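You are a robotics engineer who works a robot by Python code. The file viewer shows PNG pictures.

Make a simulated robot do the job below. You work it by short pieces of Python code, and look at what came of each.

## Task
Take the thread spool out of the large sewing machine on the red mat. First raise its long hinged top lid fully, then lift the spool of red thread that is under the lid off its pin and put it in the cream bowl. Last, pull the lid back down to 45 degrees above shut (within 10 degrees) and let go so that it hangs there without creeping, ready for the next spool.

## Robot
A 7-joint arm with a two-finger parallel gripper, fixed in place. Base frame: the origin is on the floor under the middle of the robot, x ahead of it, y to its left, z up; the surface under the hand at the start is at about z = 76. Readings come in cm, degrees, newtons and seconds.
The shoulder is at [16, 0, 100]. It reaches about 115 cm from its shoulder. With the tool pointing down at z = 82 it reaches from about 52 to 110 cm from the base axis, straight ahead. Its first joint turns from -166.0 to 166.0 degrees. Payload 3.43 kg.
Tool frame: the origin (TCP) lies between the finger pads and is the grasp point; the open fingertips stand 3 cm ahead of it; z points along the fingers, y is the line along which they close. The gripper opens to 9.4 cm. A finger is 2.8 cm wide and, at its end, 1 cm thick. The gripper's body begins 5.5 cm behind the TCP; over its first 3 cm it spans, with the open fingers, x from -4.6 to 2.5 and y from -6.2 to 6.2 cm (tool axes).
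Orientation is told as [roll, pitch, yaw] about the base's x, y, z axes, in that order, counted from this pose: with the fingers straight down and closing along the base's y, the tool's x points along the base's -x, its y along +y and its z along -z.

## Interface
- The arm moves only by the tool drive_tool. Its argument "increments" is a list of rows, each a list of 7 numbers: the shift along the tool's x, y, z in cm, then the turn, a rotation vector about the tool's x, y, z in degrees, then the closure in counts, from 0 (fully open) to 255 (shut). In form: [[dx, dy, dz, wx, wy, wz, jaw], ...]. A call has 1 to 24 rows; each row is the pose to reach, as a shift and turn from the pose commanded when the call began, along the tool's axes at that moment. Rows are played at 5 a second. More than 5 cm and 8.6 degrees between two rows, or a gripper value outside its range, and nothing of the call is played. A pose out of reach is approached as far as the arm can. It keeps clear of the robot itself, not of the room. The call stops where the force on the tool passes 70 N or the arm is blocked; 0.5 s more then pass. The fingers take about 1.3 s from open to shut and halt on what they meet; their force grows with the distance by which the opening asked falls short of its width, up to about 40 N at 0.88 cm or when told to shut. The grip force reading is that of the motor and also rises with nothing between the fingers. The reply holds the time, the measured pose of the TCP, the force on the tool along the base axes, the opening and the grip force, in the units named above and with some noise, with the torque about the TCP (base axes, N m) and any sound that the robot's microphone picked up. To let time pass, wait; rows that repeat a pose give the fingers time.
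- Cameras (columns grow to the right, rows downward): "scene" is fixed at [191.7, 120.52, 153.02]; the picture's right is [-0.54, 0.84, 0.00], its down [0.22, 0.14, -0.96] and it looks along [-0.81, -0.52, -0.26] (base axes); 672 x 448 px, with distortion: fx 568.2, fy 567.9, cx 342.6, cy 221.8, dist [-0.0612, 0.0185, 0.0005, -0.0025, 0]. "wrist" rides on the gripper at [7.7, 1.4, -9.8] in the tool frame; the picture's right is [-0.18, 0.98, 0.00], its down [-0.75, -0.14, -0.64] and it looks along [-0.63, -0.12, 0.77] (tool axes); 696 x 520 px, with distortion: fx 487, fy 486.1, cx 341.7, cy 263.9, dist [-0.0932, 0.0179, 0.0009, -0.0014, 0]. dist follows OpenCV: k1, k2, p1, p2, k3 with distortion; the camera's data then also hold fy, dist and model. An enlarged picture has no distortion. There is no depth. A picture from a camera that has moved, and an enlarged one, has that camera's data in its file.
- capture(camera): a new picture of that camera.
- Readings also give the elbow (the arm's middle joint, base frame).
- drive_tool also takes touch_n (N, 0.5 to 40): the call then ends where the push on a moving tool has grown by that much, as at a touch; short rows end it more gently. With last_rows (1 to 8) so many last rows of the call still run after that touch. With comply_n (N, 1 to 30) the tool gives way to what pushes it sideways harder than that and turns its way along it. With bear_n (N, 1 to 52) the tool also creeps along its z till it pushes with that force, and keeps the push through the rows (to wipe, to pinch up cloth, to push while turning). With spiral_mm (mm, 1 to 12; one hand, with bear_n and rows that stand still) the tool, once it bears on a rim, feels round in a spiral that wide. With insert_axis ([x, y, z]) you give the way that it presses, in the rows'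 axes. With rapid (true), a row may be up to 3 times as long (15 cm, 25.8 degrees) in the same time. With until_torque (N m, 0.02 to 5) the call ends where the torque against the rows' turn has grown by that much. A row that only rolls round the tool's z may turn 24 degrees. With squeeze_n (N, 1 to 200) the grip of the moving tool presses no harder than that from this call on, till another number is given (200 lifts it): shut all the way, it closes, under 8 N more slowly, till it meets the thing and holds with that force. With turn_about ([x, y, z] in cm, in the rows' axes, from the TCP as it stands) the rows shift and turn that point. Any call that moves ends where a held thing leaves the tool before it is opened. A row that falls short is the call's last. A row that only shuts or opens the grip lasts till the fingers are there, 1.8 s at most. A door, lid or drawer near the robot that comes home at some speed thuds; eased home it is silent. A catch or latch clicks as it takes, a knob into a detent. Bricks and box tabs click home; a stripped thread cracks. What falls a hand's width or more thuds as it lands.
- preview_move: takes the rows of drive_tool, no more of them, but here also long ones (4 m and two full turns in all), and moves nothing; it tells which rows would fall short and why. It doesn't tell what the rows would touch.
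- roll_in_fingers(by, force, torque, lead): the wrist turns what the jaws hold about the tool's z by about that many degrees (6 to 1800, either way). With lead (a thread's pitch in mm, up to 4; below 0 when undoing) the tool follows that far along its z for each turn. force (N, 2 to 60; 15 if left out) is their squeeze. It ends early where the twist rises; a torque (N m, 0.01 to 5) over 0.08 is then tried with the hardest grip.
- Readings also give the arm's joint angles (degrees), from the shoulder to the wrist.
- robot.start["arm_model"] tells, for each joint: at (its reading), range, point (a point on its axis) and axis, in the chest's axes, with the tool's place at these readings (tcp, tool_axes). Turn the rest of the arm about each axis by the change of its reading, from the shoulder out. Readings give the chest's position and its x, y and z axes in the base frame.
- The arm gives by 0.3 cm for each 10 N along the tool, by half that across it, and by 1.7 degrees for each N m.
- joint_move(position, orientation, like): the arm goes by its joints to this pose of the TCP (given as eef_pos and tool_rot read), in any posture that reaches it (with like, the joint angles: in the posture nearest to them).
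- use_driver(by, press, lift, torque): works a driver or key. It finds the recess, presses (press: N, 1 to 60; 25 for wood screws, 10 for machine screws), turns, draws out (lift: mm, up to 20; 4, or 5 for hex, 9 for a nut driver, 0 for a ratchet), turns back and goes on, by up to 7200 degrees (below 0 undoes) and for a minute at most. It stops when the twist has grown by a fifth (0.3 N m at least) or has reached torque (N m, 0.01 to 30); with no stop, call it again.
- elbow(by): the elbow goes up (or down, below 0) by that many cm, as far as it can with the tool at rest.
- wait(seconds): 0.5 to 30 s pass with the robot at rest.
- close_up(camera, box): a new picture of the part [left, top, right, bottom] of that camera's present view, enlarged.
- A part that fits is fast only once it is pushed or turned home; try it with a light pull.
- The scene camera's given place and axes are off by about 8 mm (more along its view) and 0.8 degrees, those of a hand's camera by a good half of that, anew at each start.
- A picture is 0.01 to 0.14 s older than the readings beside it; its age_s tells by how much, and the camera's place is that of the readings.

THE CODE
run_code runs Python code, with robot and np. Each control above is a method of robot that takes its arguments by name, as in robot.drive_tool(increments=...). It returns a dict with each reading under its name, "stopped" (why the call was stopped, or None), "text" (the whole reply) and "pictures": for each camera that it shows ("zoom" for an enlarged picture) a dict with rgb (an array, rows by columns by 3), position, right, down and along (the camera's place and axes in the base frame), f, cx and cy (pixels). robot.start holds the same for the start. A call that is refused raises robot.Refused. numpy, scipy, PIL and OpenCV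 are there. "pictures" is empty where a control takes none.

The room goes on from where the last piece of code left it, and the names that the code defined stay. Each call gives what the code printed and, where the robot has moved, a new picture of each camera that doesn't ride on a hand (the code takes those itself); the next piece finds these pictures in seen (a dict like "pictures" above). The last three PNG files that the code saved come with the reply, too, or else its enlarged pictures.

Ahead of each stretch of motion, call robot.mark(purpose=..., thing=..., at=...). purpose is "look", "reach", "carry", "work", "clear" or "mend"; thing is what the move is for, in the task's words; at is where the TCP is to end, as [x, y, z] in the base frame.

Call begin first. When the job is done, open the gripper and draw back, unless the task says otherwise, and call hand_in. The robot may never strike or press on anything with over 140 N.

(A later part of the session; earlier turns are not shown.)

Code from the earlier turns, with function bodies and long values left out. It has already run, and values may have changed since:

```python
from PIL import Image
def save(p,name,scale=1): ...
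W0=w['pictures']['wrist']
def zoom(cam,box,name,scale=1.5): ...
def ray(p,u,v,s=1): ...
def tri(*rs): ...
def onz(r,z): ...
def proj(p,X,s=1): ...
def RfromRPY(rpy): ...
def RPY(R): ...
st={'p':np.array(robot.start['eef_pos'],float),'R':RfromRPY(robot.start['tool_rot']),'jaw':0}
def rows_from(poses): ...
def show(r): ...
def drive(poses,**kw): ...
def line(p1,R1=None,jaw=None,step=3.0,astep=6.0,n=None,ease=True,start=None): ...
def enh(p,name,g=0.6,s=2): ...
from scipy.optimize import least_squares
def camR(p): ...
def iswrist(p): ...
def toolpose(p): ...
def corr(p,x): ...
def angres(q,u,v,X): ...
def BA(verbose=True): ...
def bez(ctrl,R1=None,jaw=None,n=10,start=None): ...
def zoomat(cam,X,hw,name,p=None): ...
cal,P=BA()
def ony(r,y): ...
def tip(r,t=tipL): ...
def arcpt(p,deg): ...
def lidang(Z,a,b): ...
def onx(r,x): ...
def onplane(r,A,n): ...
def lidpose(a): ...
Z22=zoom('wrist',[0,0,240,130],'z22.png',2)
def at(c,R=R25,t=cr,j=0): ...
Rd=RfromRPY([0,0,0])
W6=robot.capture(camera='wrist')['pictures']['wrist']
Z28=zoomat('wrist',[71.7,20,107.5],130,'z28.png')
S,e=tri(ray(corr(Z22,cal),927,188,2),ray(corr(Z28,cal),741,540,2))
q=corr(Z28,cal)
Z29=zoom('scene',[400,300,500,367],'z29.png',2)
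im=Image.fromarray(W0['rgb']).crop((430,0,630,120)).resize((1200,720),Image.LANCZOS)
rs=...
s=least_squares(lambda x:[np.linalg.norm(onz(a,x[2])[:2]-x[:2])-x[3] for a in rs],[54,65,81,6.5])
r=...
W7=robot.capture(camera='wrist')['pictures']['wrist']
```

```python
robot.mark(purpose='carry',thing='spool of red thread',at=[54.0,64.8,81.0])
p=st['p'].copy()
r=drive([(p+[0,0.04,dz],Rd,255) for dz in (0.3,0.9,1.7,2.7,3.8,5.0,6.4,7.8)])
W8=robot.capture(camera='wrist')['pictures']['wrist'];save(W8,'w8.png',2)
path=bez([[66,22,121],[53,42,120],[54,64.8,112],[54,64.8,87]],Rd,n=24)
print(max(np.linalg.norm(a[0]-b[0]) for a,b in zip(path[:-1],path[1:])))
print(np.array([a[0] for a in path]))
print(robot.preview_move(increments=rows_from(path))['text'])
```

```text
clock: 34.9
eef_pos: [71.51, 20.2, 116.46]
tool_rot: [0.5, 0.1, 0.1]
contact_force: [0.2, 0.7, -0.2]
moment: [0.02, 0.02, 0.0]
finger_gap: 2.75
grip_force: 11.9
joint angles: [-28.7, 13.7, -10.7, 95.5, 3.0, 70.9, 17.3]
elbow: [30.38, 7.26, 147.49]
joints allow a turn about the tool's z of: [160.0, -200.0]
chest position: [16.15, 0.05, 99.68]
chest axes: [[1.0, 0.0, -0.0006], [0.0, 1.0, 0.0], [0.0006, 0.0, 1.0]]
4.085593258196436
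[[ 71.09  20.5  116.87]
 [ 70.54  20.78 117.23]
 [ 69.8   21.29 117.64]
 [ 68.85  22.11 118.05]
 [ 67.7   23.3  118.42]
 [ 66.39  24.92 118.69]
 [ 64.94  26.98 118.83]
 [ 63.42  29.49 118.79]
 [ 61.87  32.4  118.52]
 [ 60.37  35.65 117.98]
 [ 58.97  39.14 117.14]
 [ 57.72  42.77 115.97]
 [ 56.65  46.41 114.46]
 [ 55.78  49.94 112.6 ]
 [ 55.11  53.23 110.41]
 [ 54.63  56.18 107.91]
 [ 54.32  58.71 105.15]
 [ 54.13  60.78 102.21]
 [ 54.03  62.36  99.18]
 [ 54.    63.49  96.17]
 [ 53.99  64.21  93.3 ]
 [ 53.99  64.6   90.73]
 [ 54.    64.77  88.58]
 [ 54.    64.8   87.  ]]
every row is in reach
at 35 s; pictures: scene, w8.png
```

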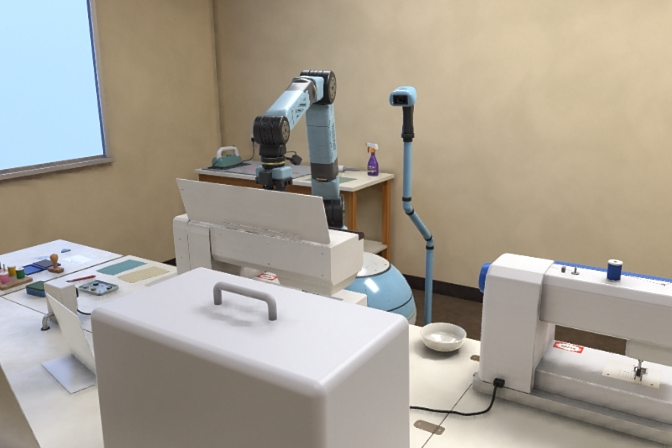

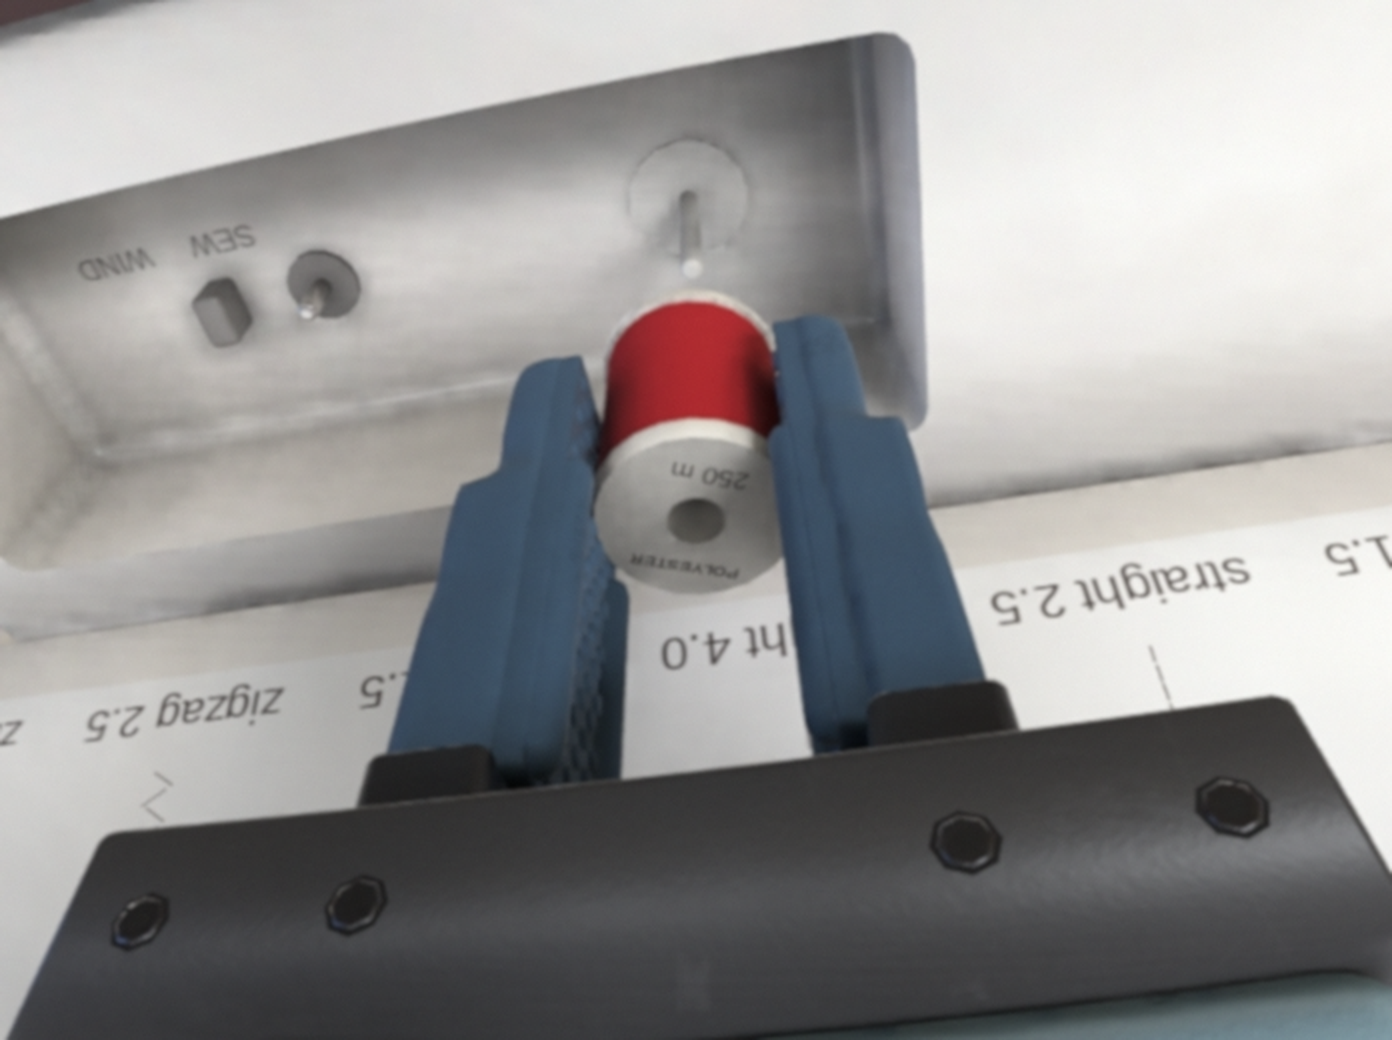

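```python
r=drive(path)
pose9=(np.array(r['eef_pos']),RfromRPY(r['tool_rot']))
W9=robot.capture(camera='wrist')['pictures']['wrist'];save(W9,'w9.png',2)
Z30=zoomat('scene',[54,64.8,82],45,'z30.png')
```

```text
clock: 40.0
eef_pos: [54.03, 64.8, 87.01]
tool_rot: [0.3, -0.1, 0.1]
contact_force: [0.5, -0.1, -0.9]
moment: [-0.02, -0.02, -0.01]
finger_gap: 2.75
grip_force: 11.8
joint angles: [-59.0, 44.7, 1.0, 84.6, -0.7, 50.4, 60.0]
elbow: [35.57, 32.97, 132.52]
joints allow a turn about the tool's z of: [150.0, -270.0]
chest position: [16.15, 0.06, 99.68]
chest axes: [[1.0, 0.0, -0.0006], [0.0, 1.0, -0.0001], [0.0006, 0.0001, 1.0]]
at 40 s; pictures: scene, w9.png, z30.png
```

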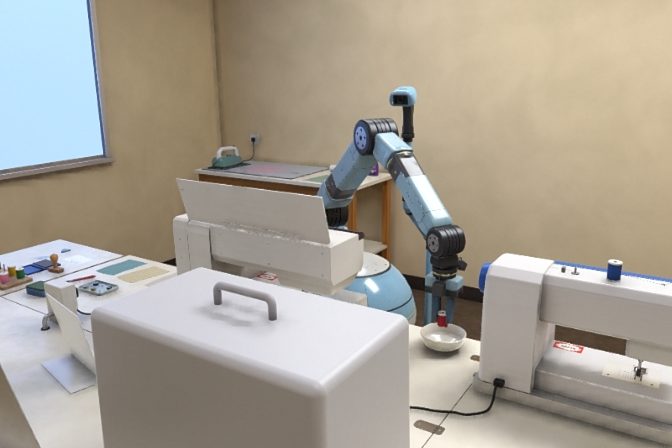

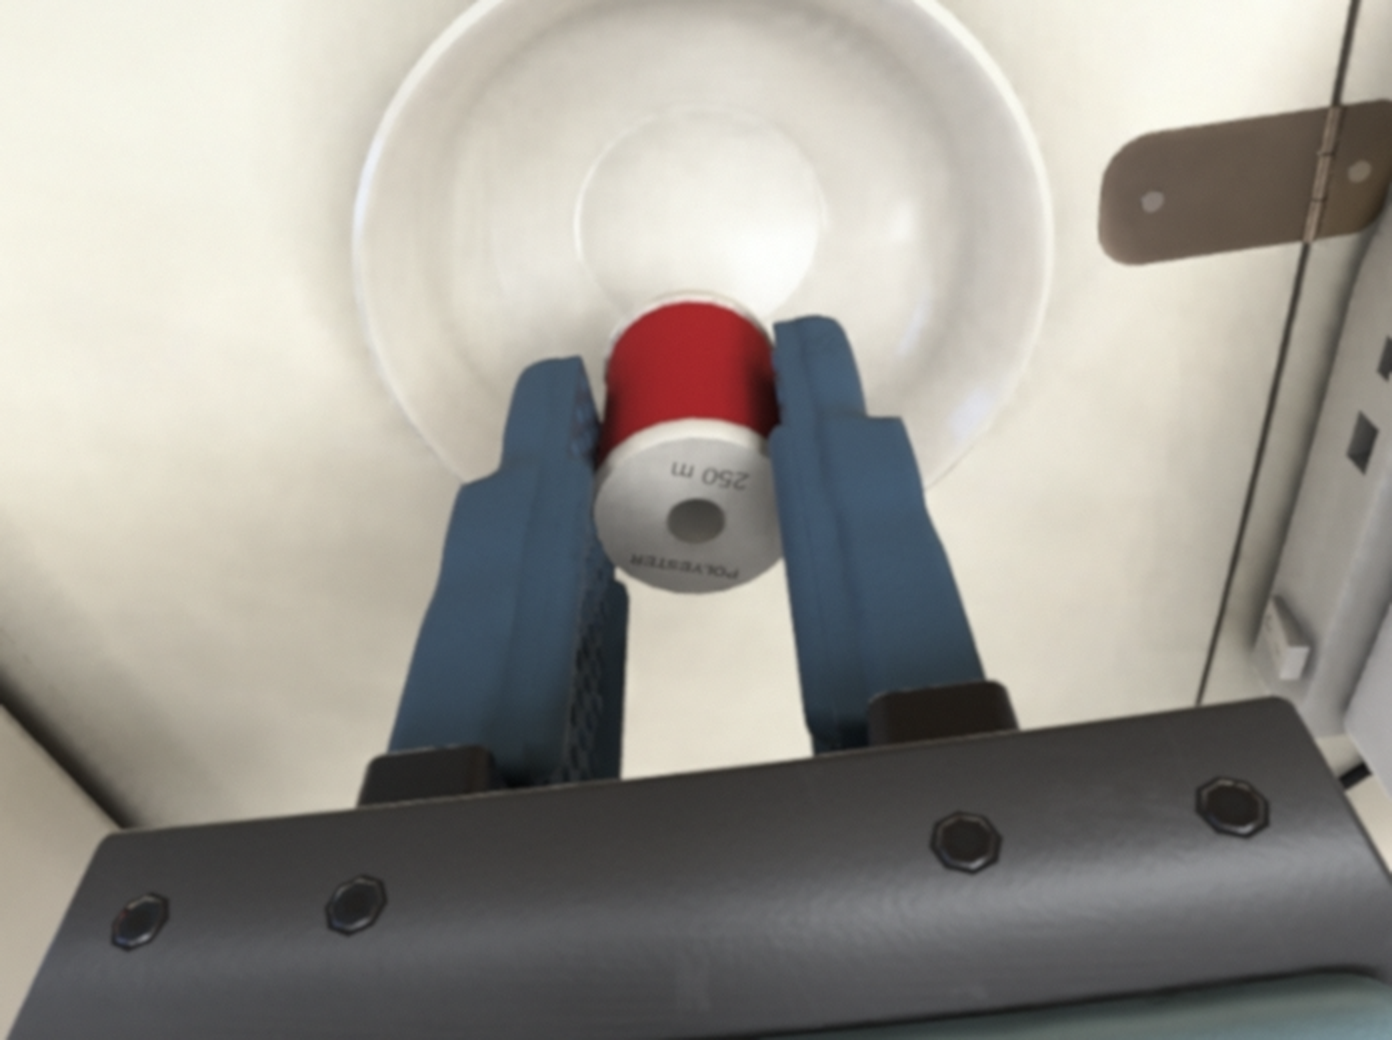

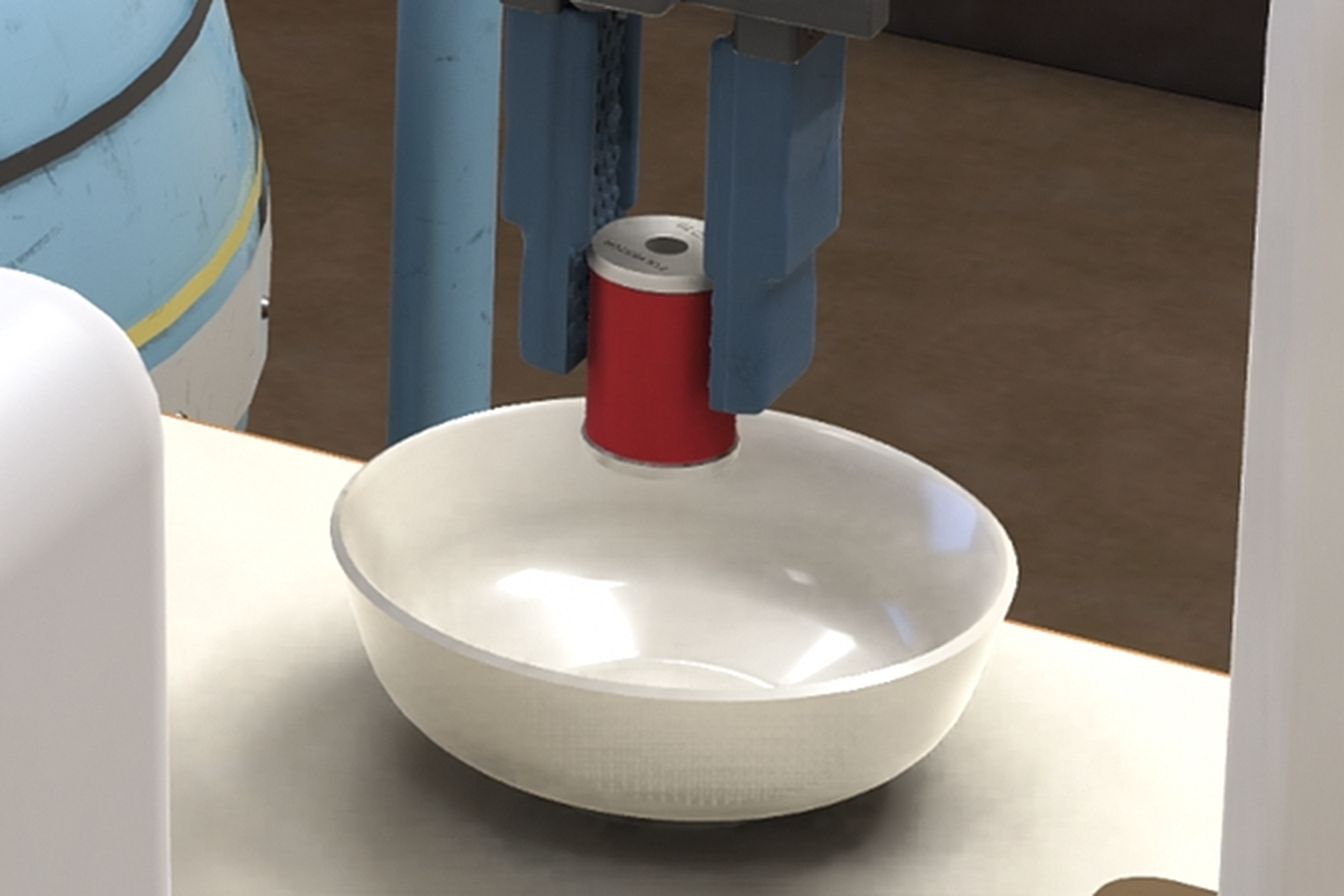

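```python
rs2=rs[:11]+[ray(corr(W9,cal),u,v,2) for u,v in [(470,3),(390,100),(353,240),(385,385),(450,475),(940,480),(1030,340),(1053,235),(1020,110),(940,5)]]
s=least_squares(lambda x:[np.linalg.norm(onz(a,x[2])[:2]-x[:2])-x[3] for a in rs2],[54,65,81,6.5]);print('bowl',s.x,s.fun)
print('table',tri(ray(corr(Z29,cal),1003,765,2),ray(corr(W9,cal),1152,201,2)))
bx,by=np.clip(s.x[:2],[53.3,64.1],[54.7,65.5])
r=drive(line([bx,by,82.2],n=4))
r=drive(line([bx,by,79.9],n=10,ease=False),touch_n=3)
Z30=zoomat('scene',[54,64.8,81],45,'z30.png')
W10=robot.capture(camera='wrist')['pictures']['wrist'];save(W10,'w10.png',2)
```

```text
bowl [54.24 64.93 80.35  6.52] [-0.01  0.02  0.09  0.1   0.   -0.1  -0.01  0.12  0.06 -0.04 -0.02  0.01 -0.02 -0.07 -0.06  0.    0.02 -0.11  0.02 -0.02  0.01]
table (array([55.59, 75.14, 75.89]), array([0.04, 0.04]))
clock: 41.1
eef_pos: [54.19, 64.93, 82.26]
tool_rot: [0.3, -0.1, 0.1]
contact_force: [0.5, -0.7, 0.1]
moment: [-0.01, 0.06, -0.02]
finger_gap: 2.75
grip_force: 12.1
joint angles: [-58.9, 48.3, 0.9, 84.9, -0.7, 46.5, 59.9]
elbow: [36.57, 34.15, 130.14]
joints allow a turn about the tool's z of: [150.0, -270.0]
chest position: [16.15, 0.06, 99.68]
chest axes: [[1.0, 0.0, -0.0006], [0.0, 1.0, -0.0001], [0.0006, 0.0001, 1.0]]
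clock: 42.7
eef_pos: [54.19, 64.8, 81.29]
tool_rot: [0.3, -0.1, 0.1]
contact_force: [0.0, 1.0, 0.6]
moment: [0.0, -0.05, 0.02]
finger_gap: 2.75
grip_force: 11.9
joint angles: [-58.9, 48.8, 0.8, 85.1, -0.8, 45.8, 59.9]
elbow: [36.88, 34.71, 129.73]
joints allow a turn about the tool's z of: [150.0, -270.0]
chest position: [16.14, 0.06, 99.68]
chest axes: [[1.0, 0.0, -0.0005], [0.0, 1.0, -0.0001], [0.0005, 0.0001, 1.0]]
stopped in row 6: the force on the tool changed by as much as was asked; the commanded pose now lies on the row's line, as far along as the tool got
at 43 s; pictures: scene, z30.png, w10.png
```

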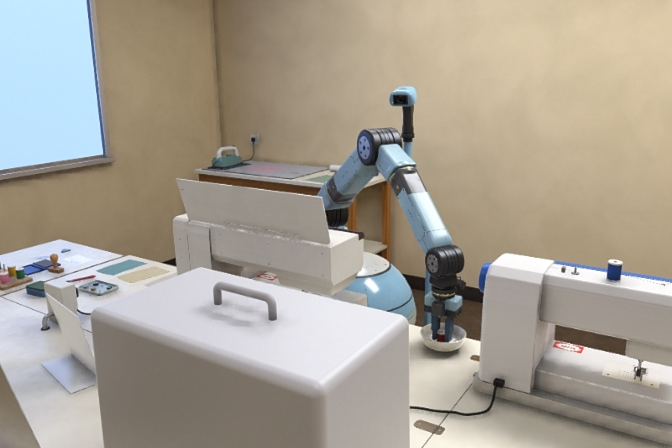

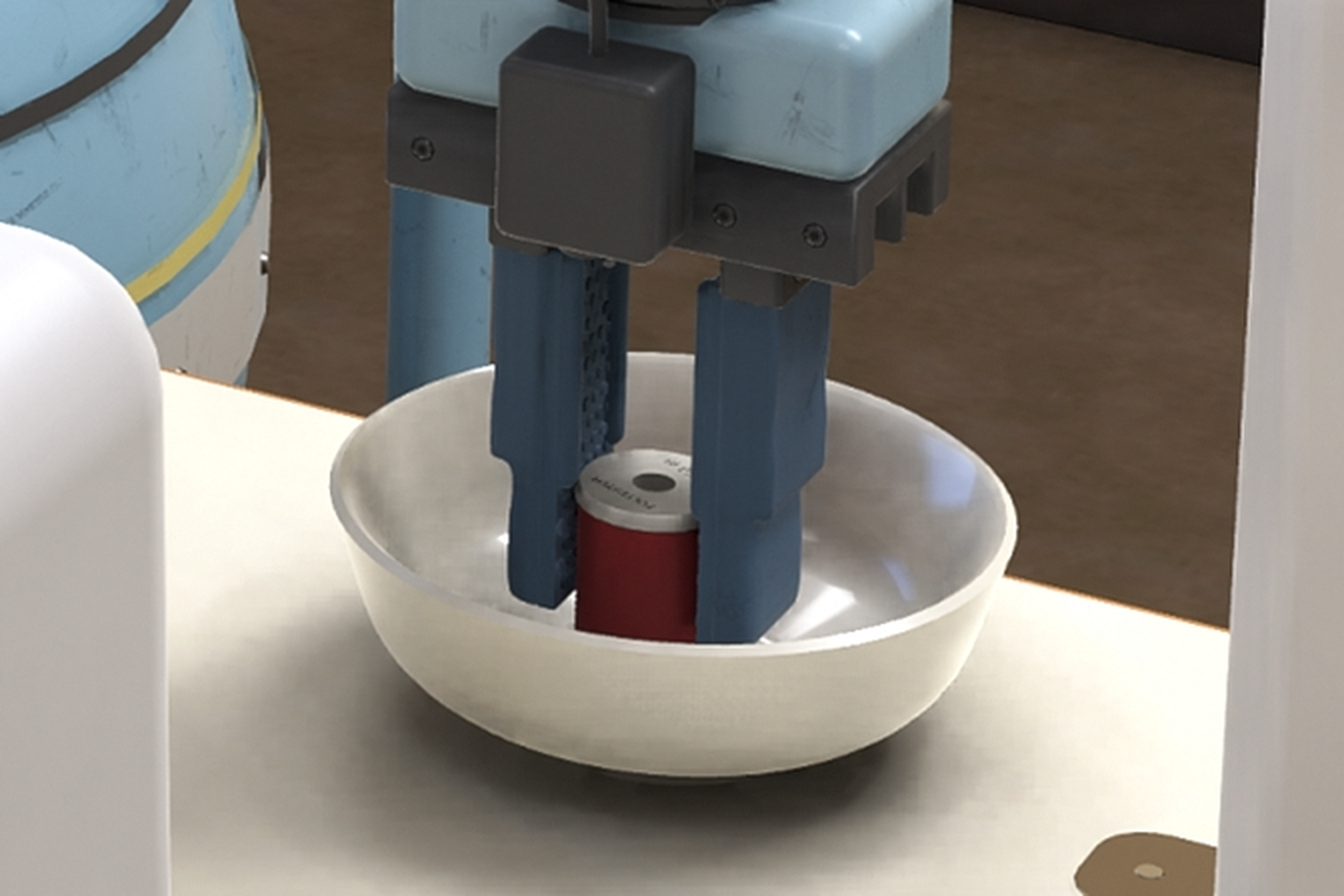

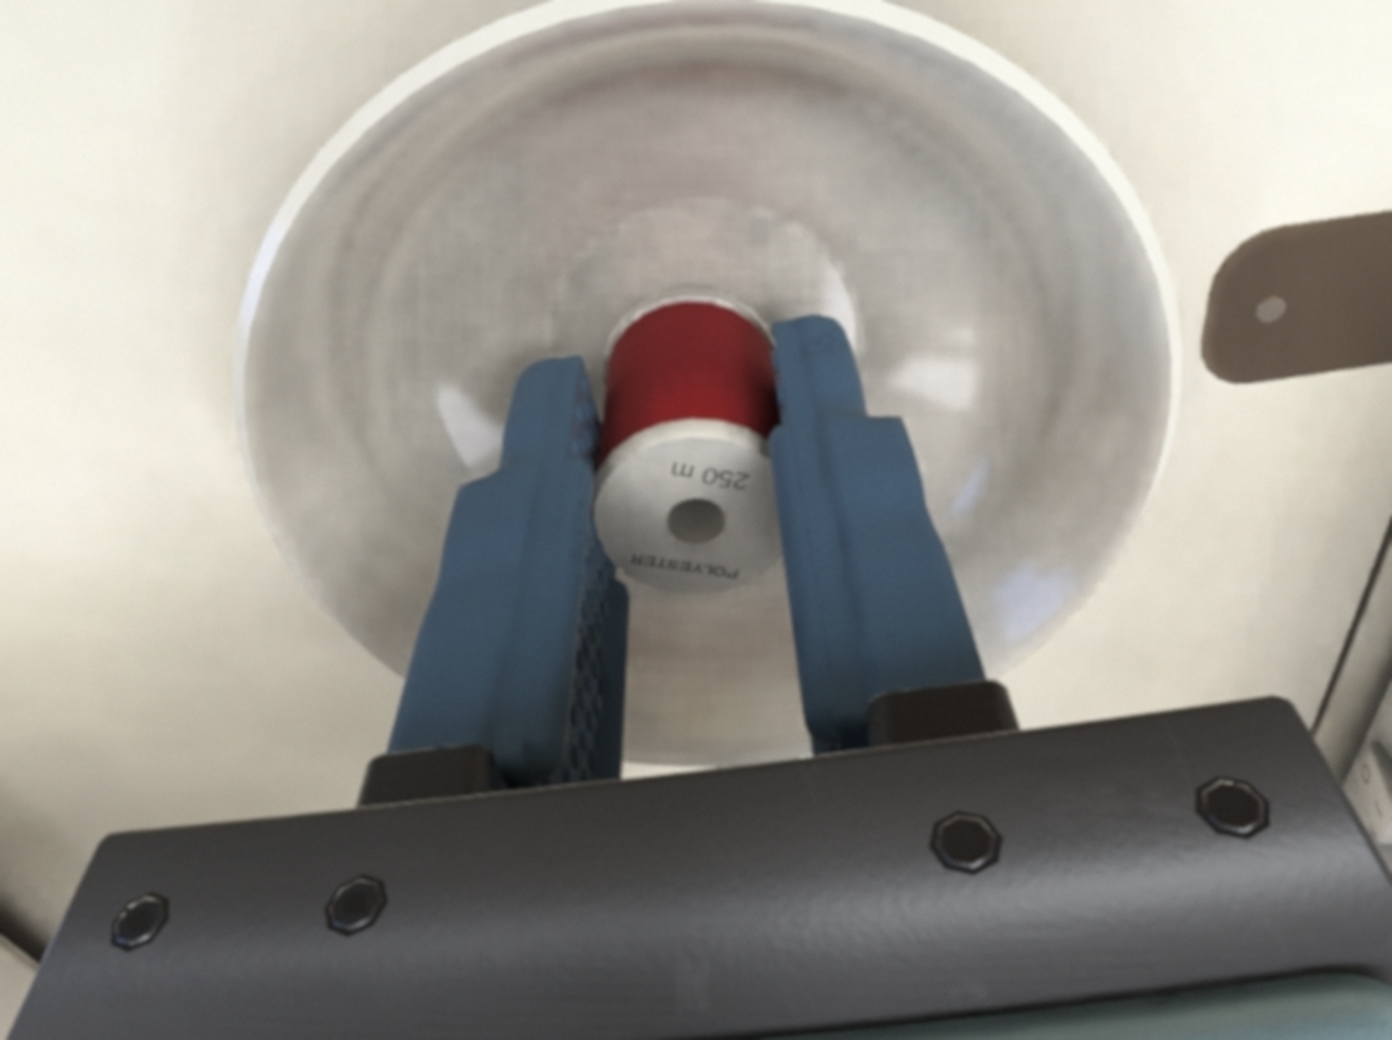

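```python
from scipy.interpolate import CubicSpline, PchipInterpolator
def spline(wp,n,R,jaw,w=None):
    wp=np.array([st['p']]+list(wp),float)
    d=np.linalg.norm(np.diff(wp,axis=0),axis=1)
    if w is not None: d=d*np.array(w)
    t=np.r_[0,np.cumsum(d)];cs=PchipInterpolator(t,wp)
    return [(cs(t[-1]*i/n),R,jaw) for i in range(1,n+1)]
st['R']=Rd
robot.mark(purpose='clear',thing='spool of red thread',at=[54.2,64.8,88])
p=st['p'].copy()
r=drive([(p,Rd,130)]+[(p+[0,0,dz],Rd,130) for dz in (0.6,2,4.2,7)])
W11=robot.capture(camera='wrist')['pictures']['wrist'];save(W11,'w11.png',1)
path=spline([[54.8,61.5,100],[58,53,114],[66,42,124.5],[75,33,128.3],[81,29,128.3],[83.9,28,126.6],[84.1,28,123.4]],24,Rd,130,w=[1,1,1,1,1.3,2,2.6])
print(np.array([a[0] for a in path]));print(max(np.linalg.norm(a[0]-b[0]) for a,b in zip(path[:-1],path[1:])))
pv=robot.preview_move(increments=rows_from(path))['text'];print(pv)
if r['finger_gap']>4 and 'every row' in pv:
    robot.mark(purpose='reach',thing='top lid of the sewing machine',at=[84.1,28,123.4])
    r=drive(path)
    Z31=zoomat('scene',[80,35,119],70,'z31.png')
Z30=zoomat('scene',[54,64.8,81],45,'z30.png')
```

```text
clock: 44.5
eef_pos: [54.2, 64.89, 88.42]
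tool_rot: [0.4, 0.1, 0.1]
contact_force: [0.4, -0.2, 0.3]
moment: [0.01, -0.04, -0.04]
finger_gap: 4.67
grip_force: 0.1
joint angles: [-58.9, 44.0, 0.9, 84.0, -0.6, 51.6, 59.8]
elbow: [35.24, 32.53, 132.83]
joints allow a turn about the tool's z of: [150.0, -270.0]
chest position: [16.15, 0.06, 99.68]
chest axes: [[1.0, 0.0, -0.0006], [0.0, 1.0, -0.0001], [0.0006, 0.0001, 1.0]]
[[ 54.26  64.09  91.79]
 [ 54.43  63.16  95.2 ]
 [ 54.67  62.07  98.48]
 [ 54.97  60.81 101.64]
 [ 55.45  59.25 104.77]
 [ 56.09  57.44 107.82]
 [ 56.88  55.49 110.71]
 [ 57.77  53.48 113.39]
 [ 58.83  51.45 115.88]
 [ 60.24  49.27 118.33]
 [ 61.92  47.   120.62]
 [ 63.77  44.67 122.65]
 [ 65.71  42.34 124.3 ]
 [ 67.81  39.93 125.68]
 [ 70.22  37.38 126.98]
 [ 72.73  34.94 127.95]
 [ 75.14  32.89 128.3 ]
 [ 77.52  31.1  128.3 ]
 [ 79.81  29.61 128.3 ]
 [ 81.7   28.72 128.2 ]
 [ 83.42  28.13 127.29]
 [ 83.96  28.   126.19]
 [ 84.06  28.   124.91]
 [ 84.1   28.   123.4 ]]
3.74377698649284
every row is in reach
clock: 49.7
eef_pos: [84.21, 28.07, 123.31]
tool_rot: [0.4, -0.1, 0.1]
contact_force: [0.3, 0.0, -0.6]
moment: [0.03, -0.01, 0.0]
finger_gap: 4.67
grip_force: 0.0
joint angles: [-25.1, 31.1, -5.1, 60.0, 2.9, 88.9, 20.6]
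elbow: [43.02, 11.82, 140.57]
joints allow a turn about the tool's z of: [170.0, -210.0]
chest position: [16.16, 0.05, 99.68]
chest axes: [[1.0, 0.0, -0.0007], [0.0, 1.0, 0.0], [0.0007, 0.0, 1.0]]
at 50 s; pictures: scene, w11.png, z31.png, z30.png
```

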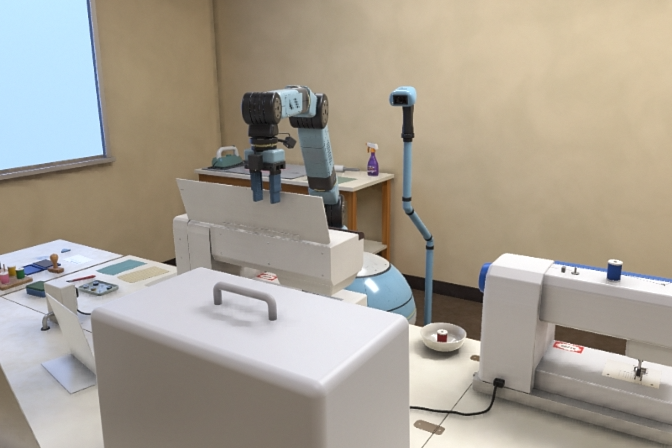

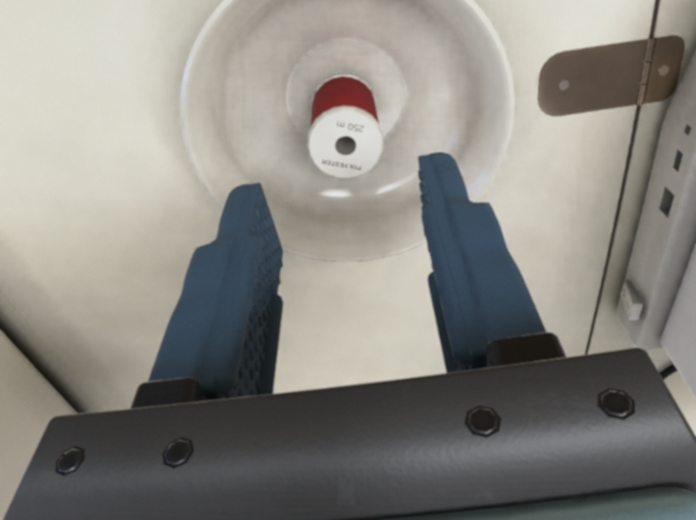

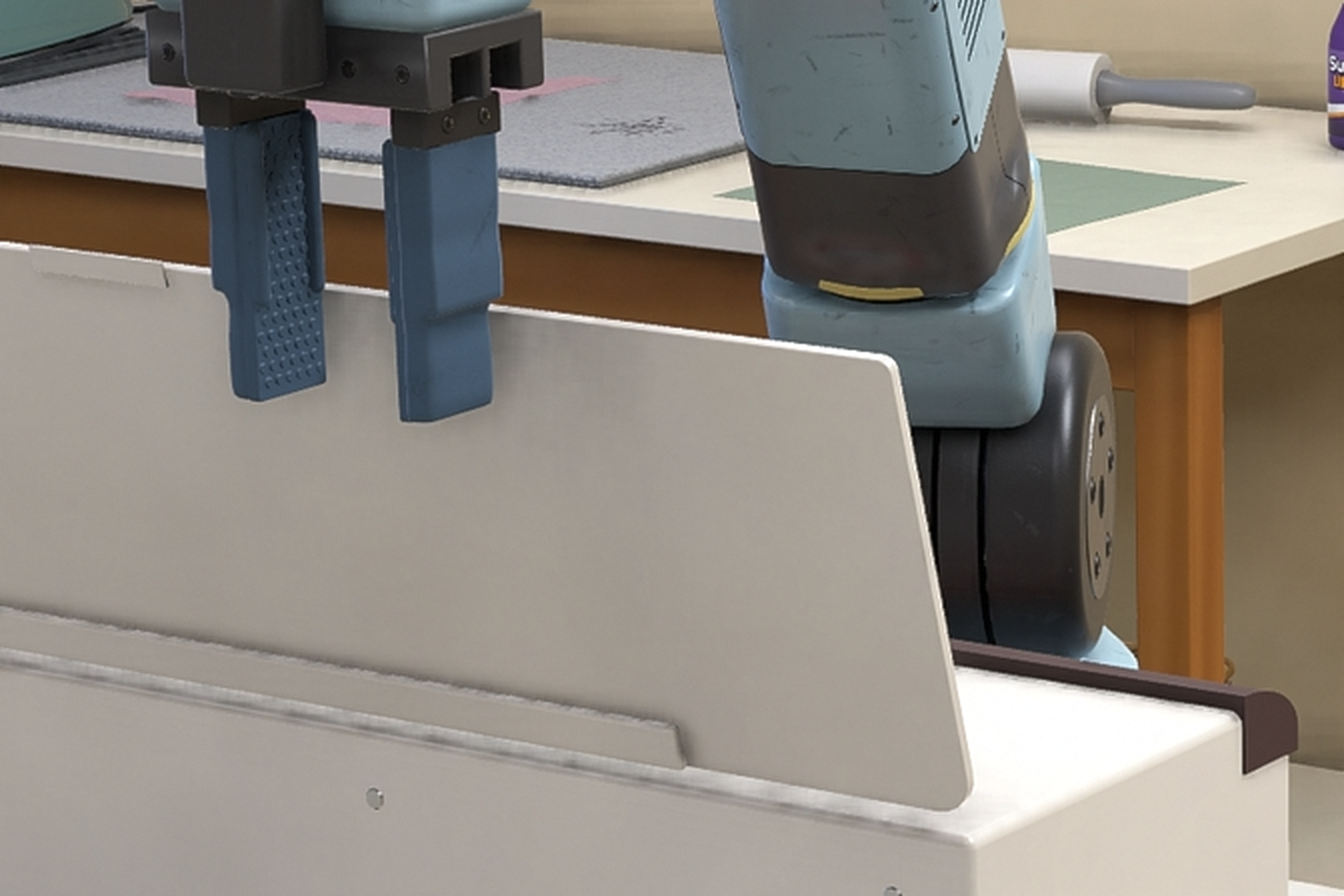

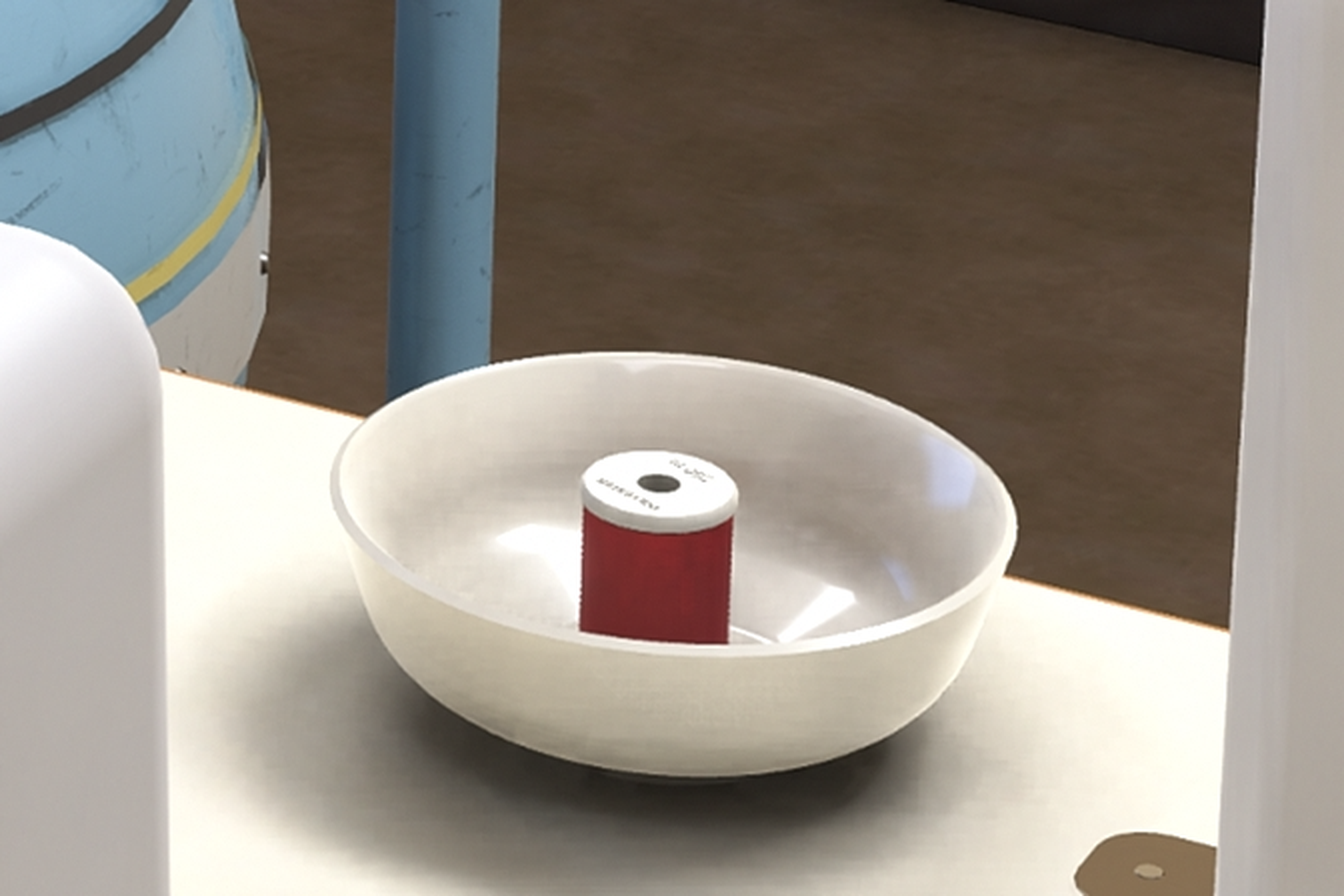

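```python
H=np.array([78.04,0,109.48])
def pullpose(a):
    t=np.radians(a);u=np.array([-np.cos(t),0,np.sin(t)]);nn=np.array([np.sin(t),0,np.cos(t)])
    c=H+13.5*u+0.1*nn-[0,0,2.15] if a>=90 else H+11.35*u+0.1*nn
    return (c+[1.4,28,3.0],Rd,130)
angs=[107.5,105,102,98.5,95,91,87,83,79,75,71,67,63.5,60,57,54.3,52,50,48.4,47.2,46.4,46]
robot.mark(purpose='work',thing='top lid of the sewing machine',at=list(np.round(pullpose(46)[0],1)))
r=drive([pullpose(a) for a in angs])
Z32=zoomat('scene',[73,37,115],54,'z32.png')
```

```text
clock: 54.4
eef_pos: [71.8, 28.02, 120.52]
tool_rot: [0.4, -0.1, 0.1]
contact_force: [-0.2, 0.1, 0.4]
moment: [0.0, -0.02, -0.01]
finger_gap: 4.67
grip_force: 0.0
joint angles: [-29.7, 16.5, -3.9, 85.9, 1.4, 77.5, 25.5]
elbow: [32.2, 8.86, 146.82]
joints allow a turn about the tool's z of: [190.0, -210.0]
chest position: [16.15, 0.05, 99.68]
chest axes: [[1.0, 0.0, -0.0006], [0.0, 1.0, 0.0], [0.0006, 0.0, 1.0]]
at 54 s; pictures: scene, z32.png
```

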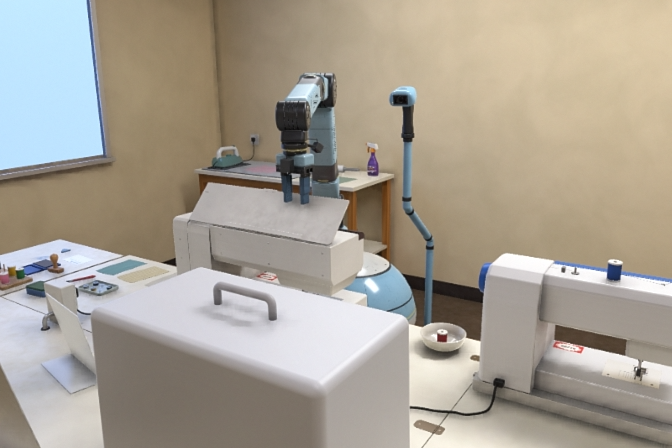

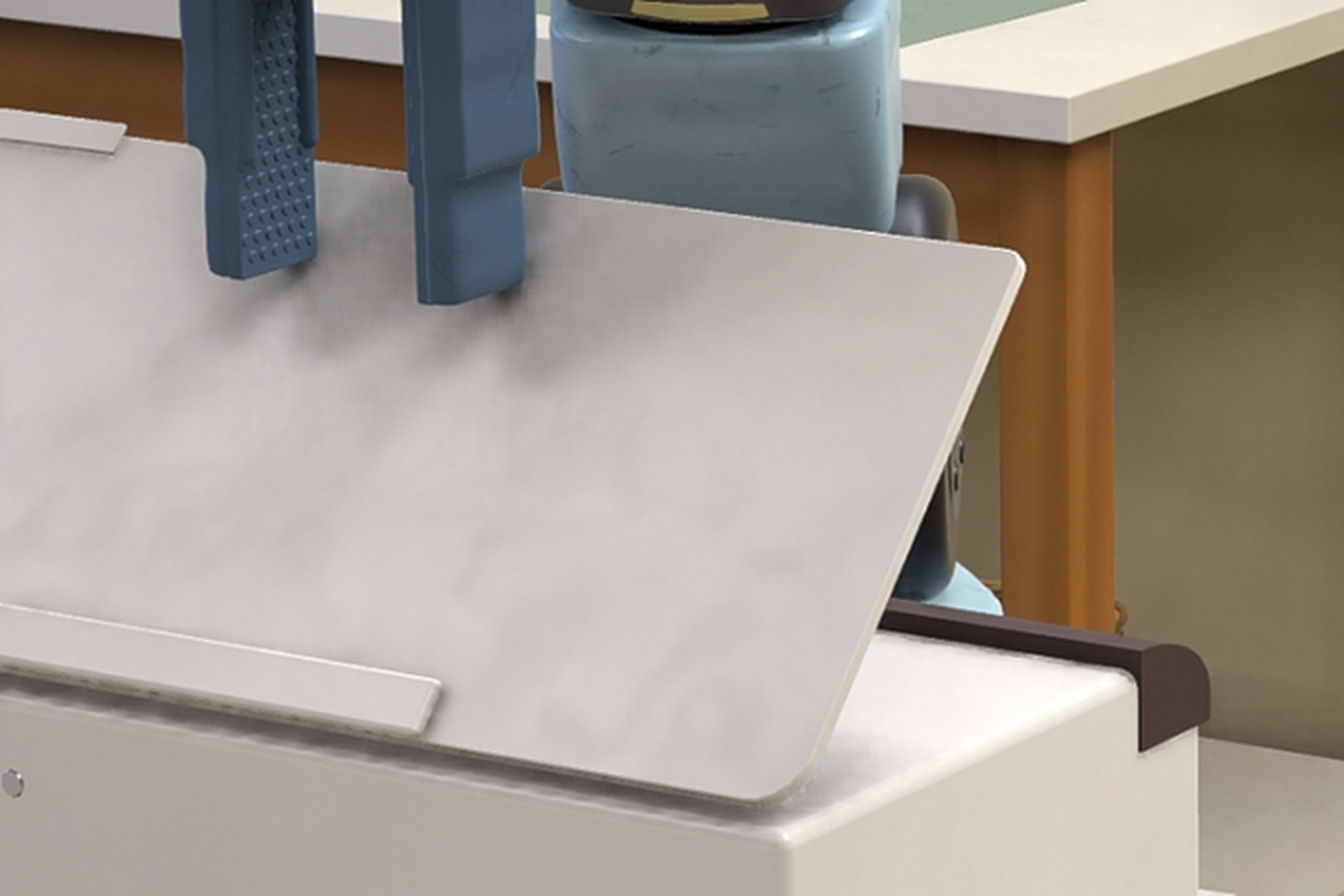

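```python
lidang(Z32,(815,745),(1015,272))
robot.mark(purpose='clear',thing='top lid of the sewing machine',at=[66,28,137])
r=drive(bez([[74,28,124],[72,28,133],[66,28,137]],Rd,jaw=0,n=9))
box=[270,185,378,257]
Z33=zoom('scene',box,'z33.png',2)
r=robot.wait(seconds=5);print(r['clock'])
Z34=zoom('scene',box,'z34.png',2)
def edge_row(Z):
    g=Z['rgb'][:,:,2].astype(float)[:,250:270].mean(1);d=np.diff(g[20:110]);i=d.argmax();w=d[i-3:i+4].clip(0)
    return 20+(np.arange(i-3,i+4)*w).sum()/w.sum()
print(edge_row(Z33),edge_row(Z34))
```

```text
edge [ 77.16  43.16 110.62] [ 69.18  43.16 118.99] angle 46.368409151840396
clock: 56.6
eef_pos: [66.12, 27.89, 136.92]
tool_rot: [0.4, -0.1, 0.1]
contact_force: [-0.4, 0.8, 0.5]
moment: [0.01, 0.01, 0.04]
finger_gap: 9.34
grip_force: 0.2
joint angles: [-31.1, 11.1, -2.6, 72.1, 0.8, 96.5, 28.6]
elbow: [27.79, 6.81, 147.94]
joints allow a turn about the tool's z of: [150.0, -200.0]
chest position: [16.14, 0.05, 99.69]
chest axes: [[1.0, 0.0, -0.0005], [0.0, 1.0, 0.0], [0.0005, 0.0, 1.0]]
61.6
63.86254019292604 63.861971830985915
at 62 s; pictures: scene, z33.png, z34.png
```

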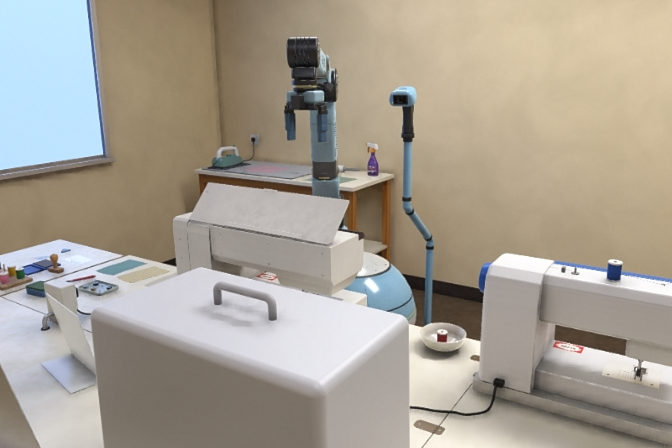

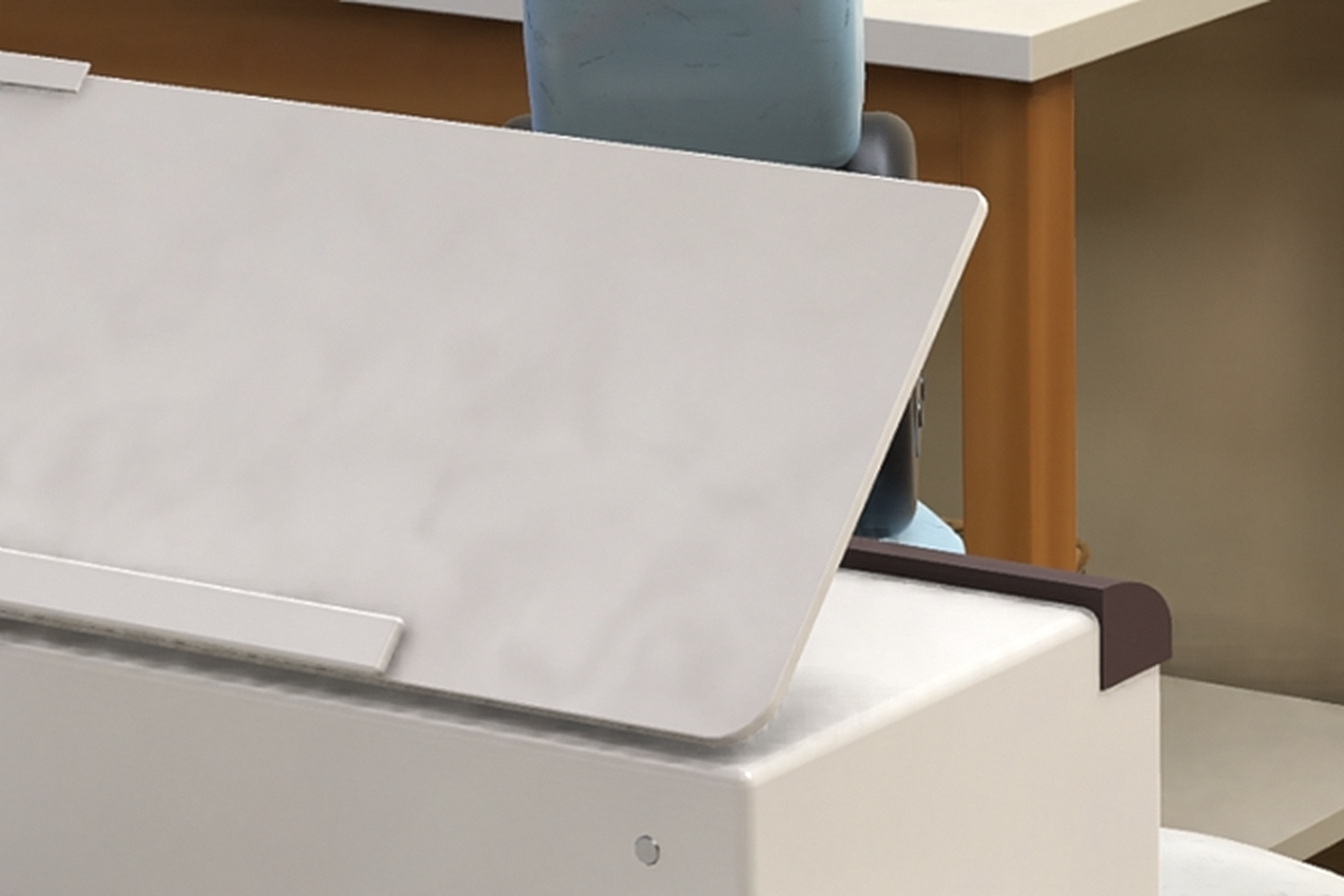

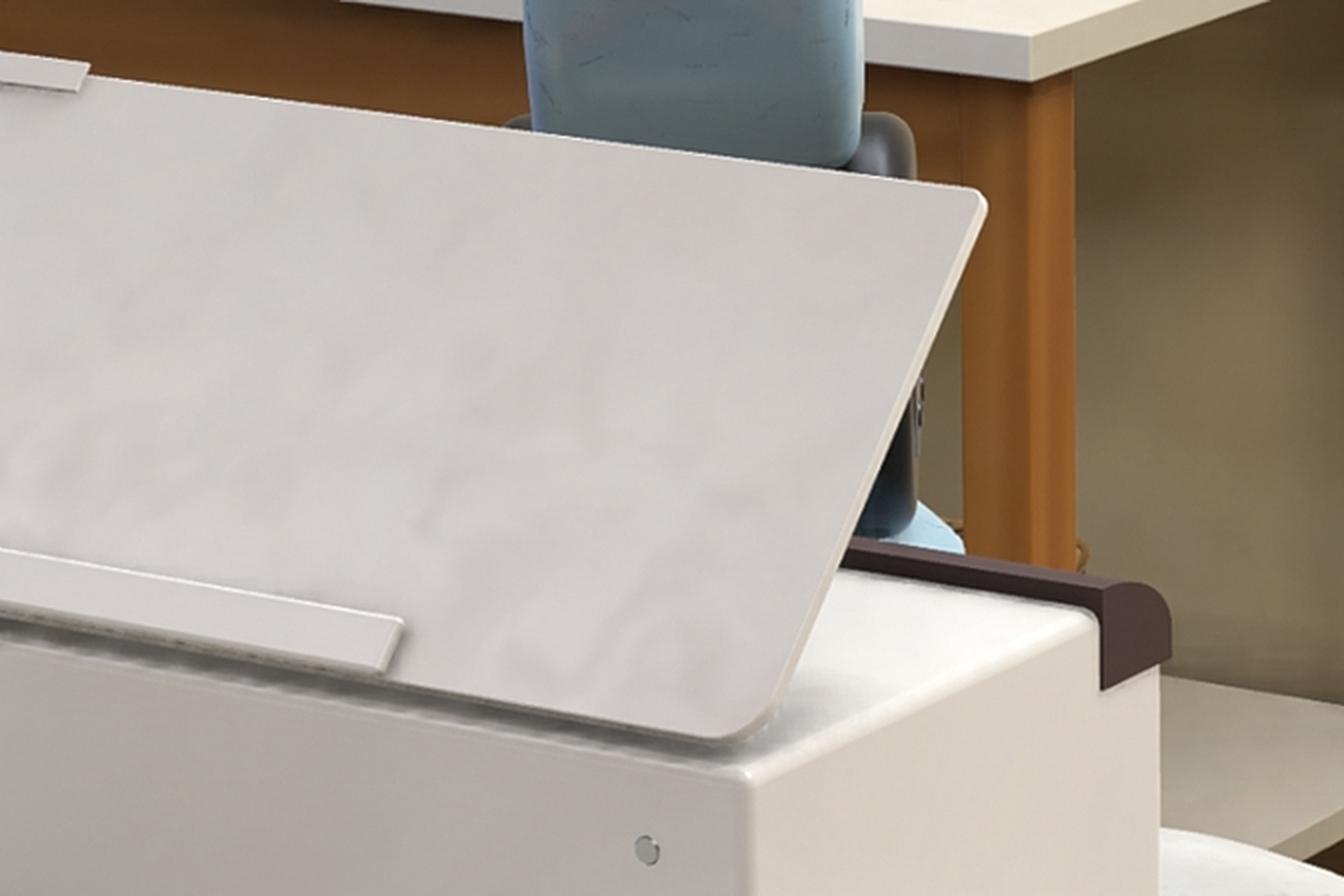

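Request:
hand_in()

```text
Handed in.
```

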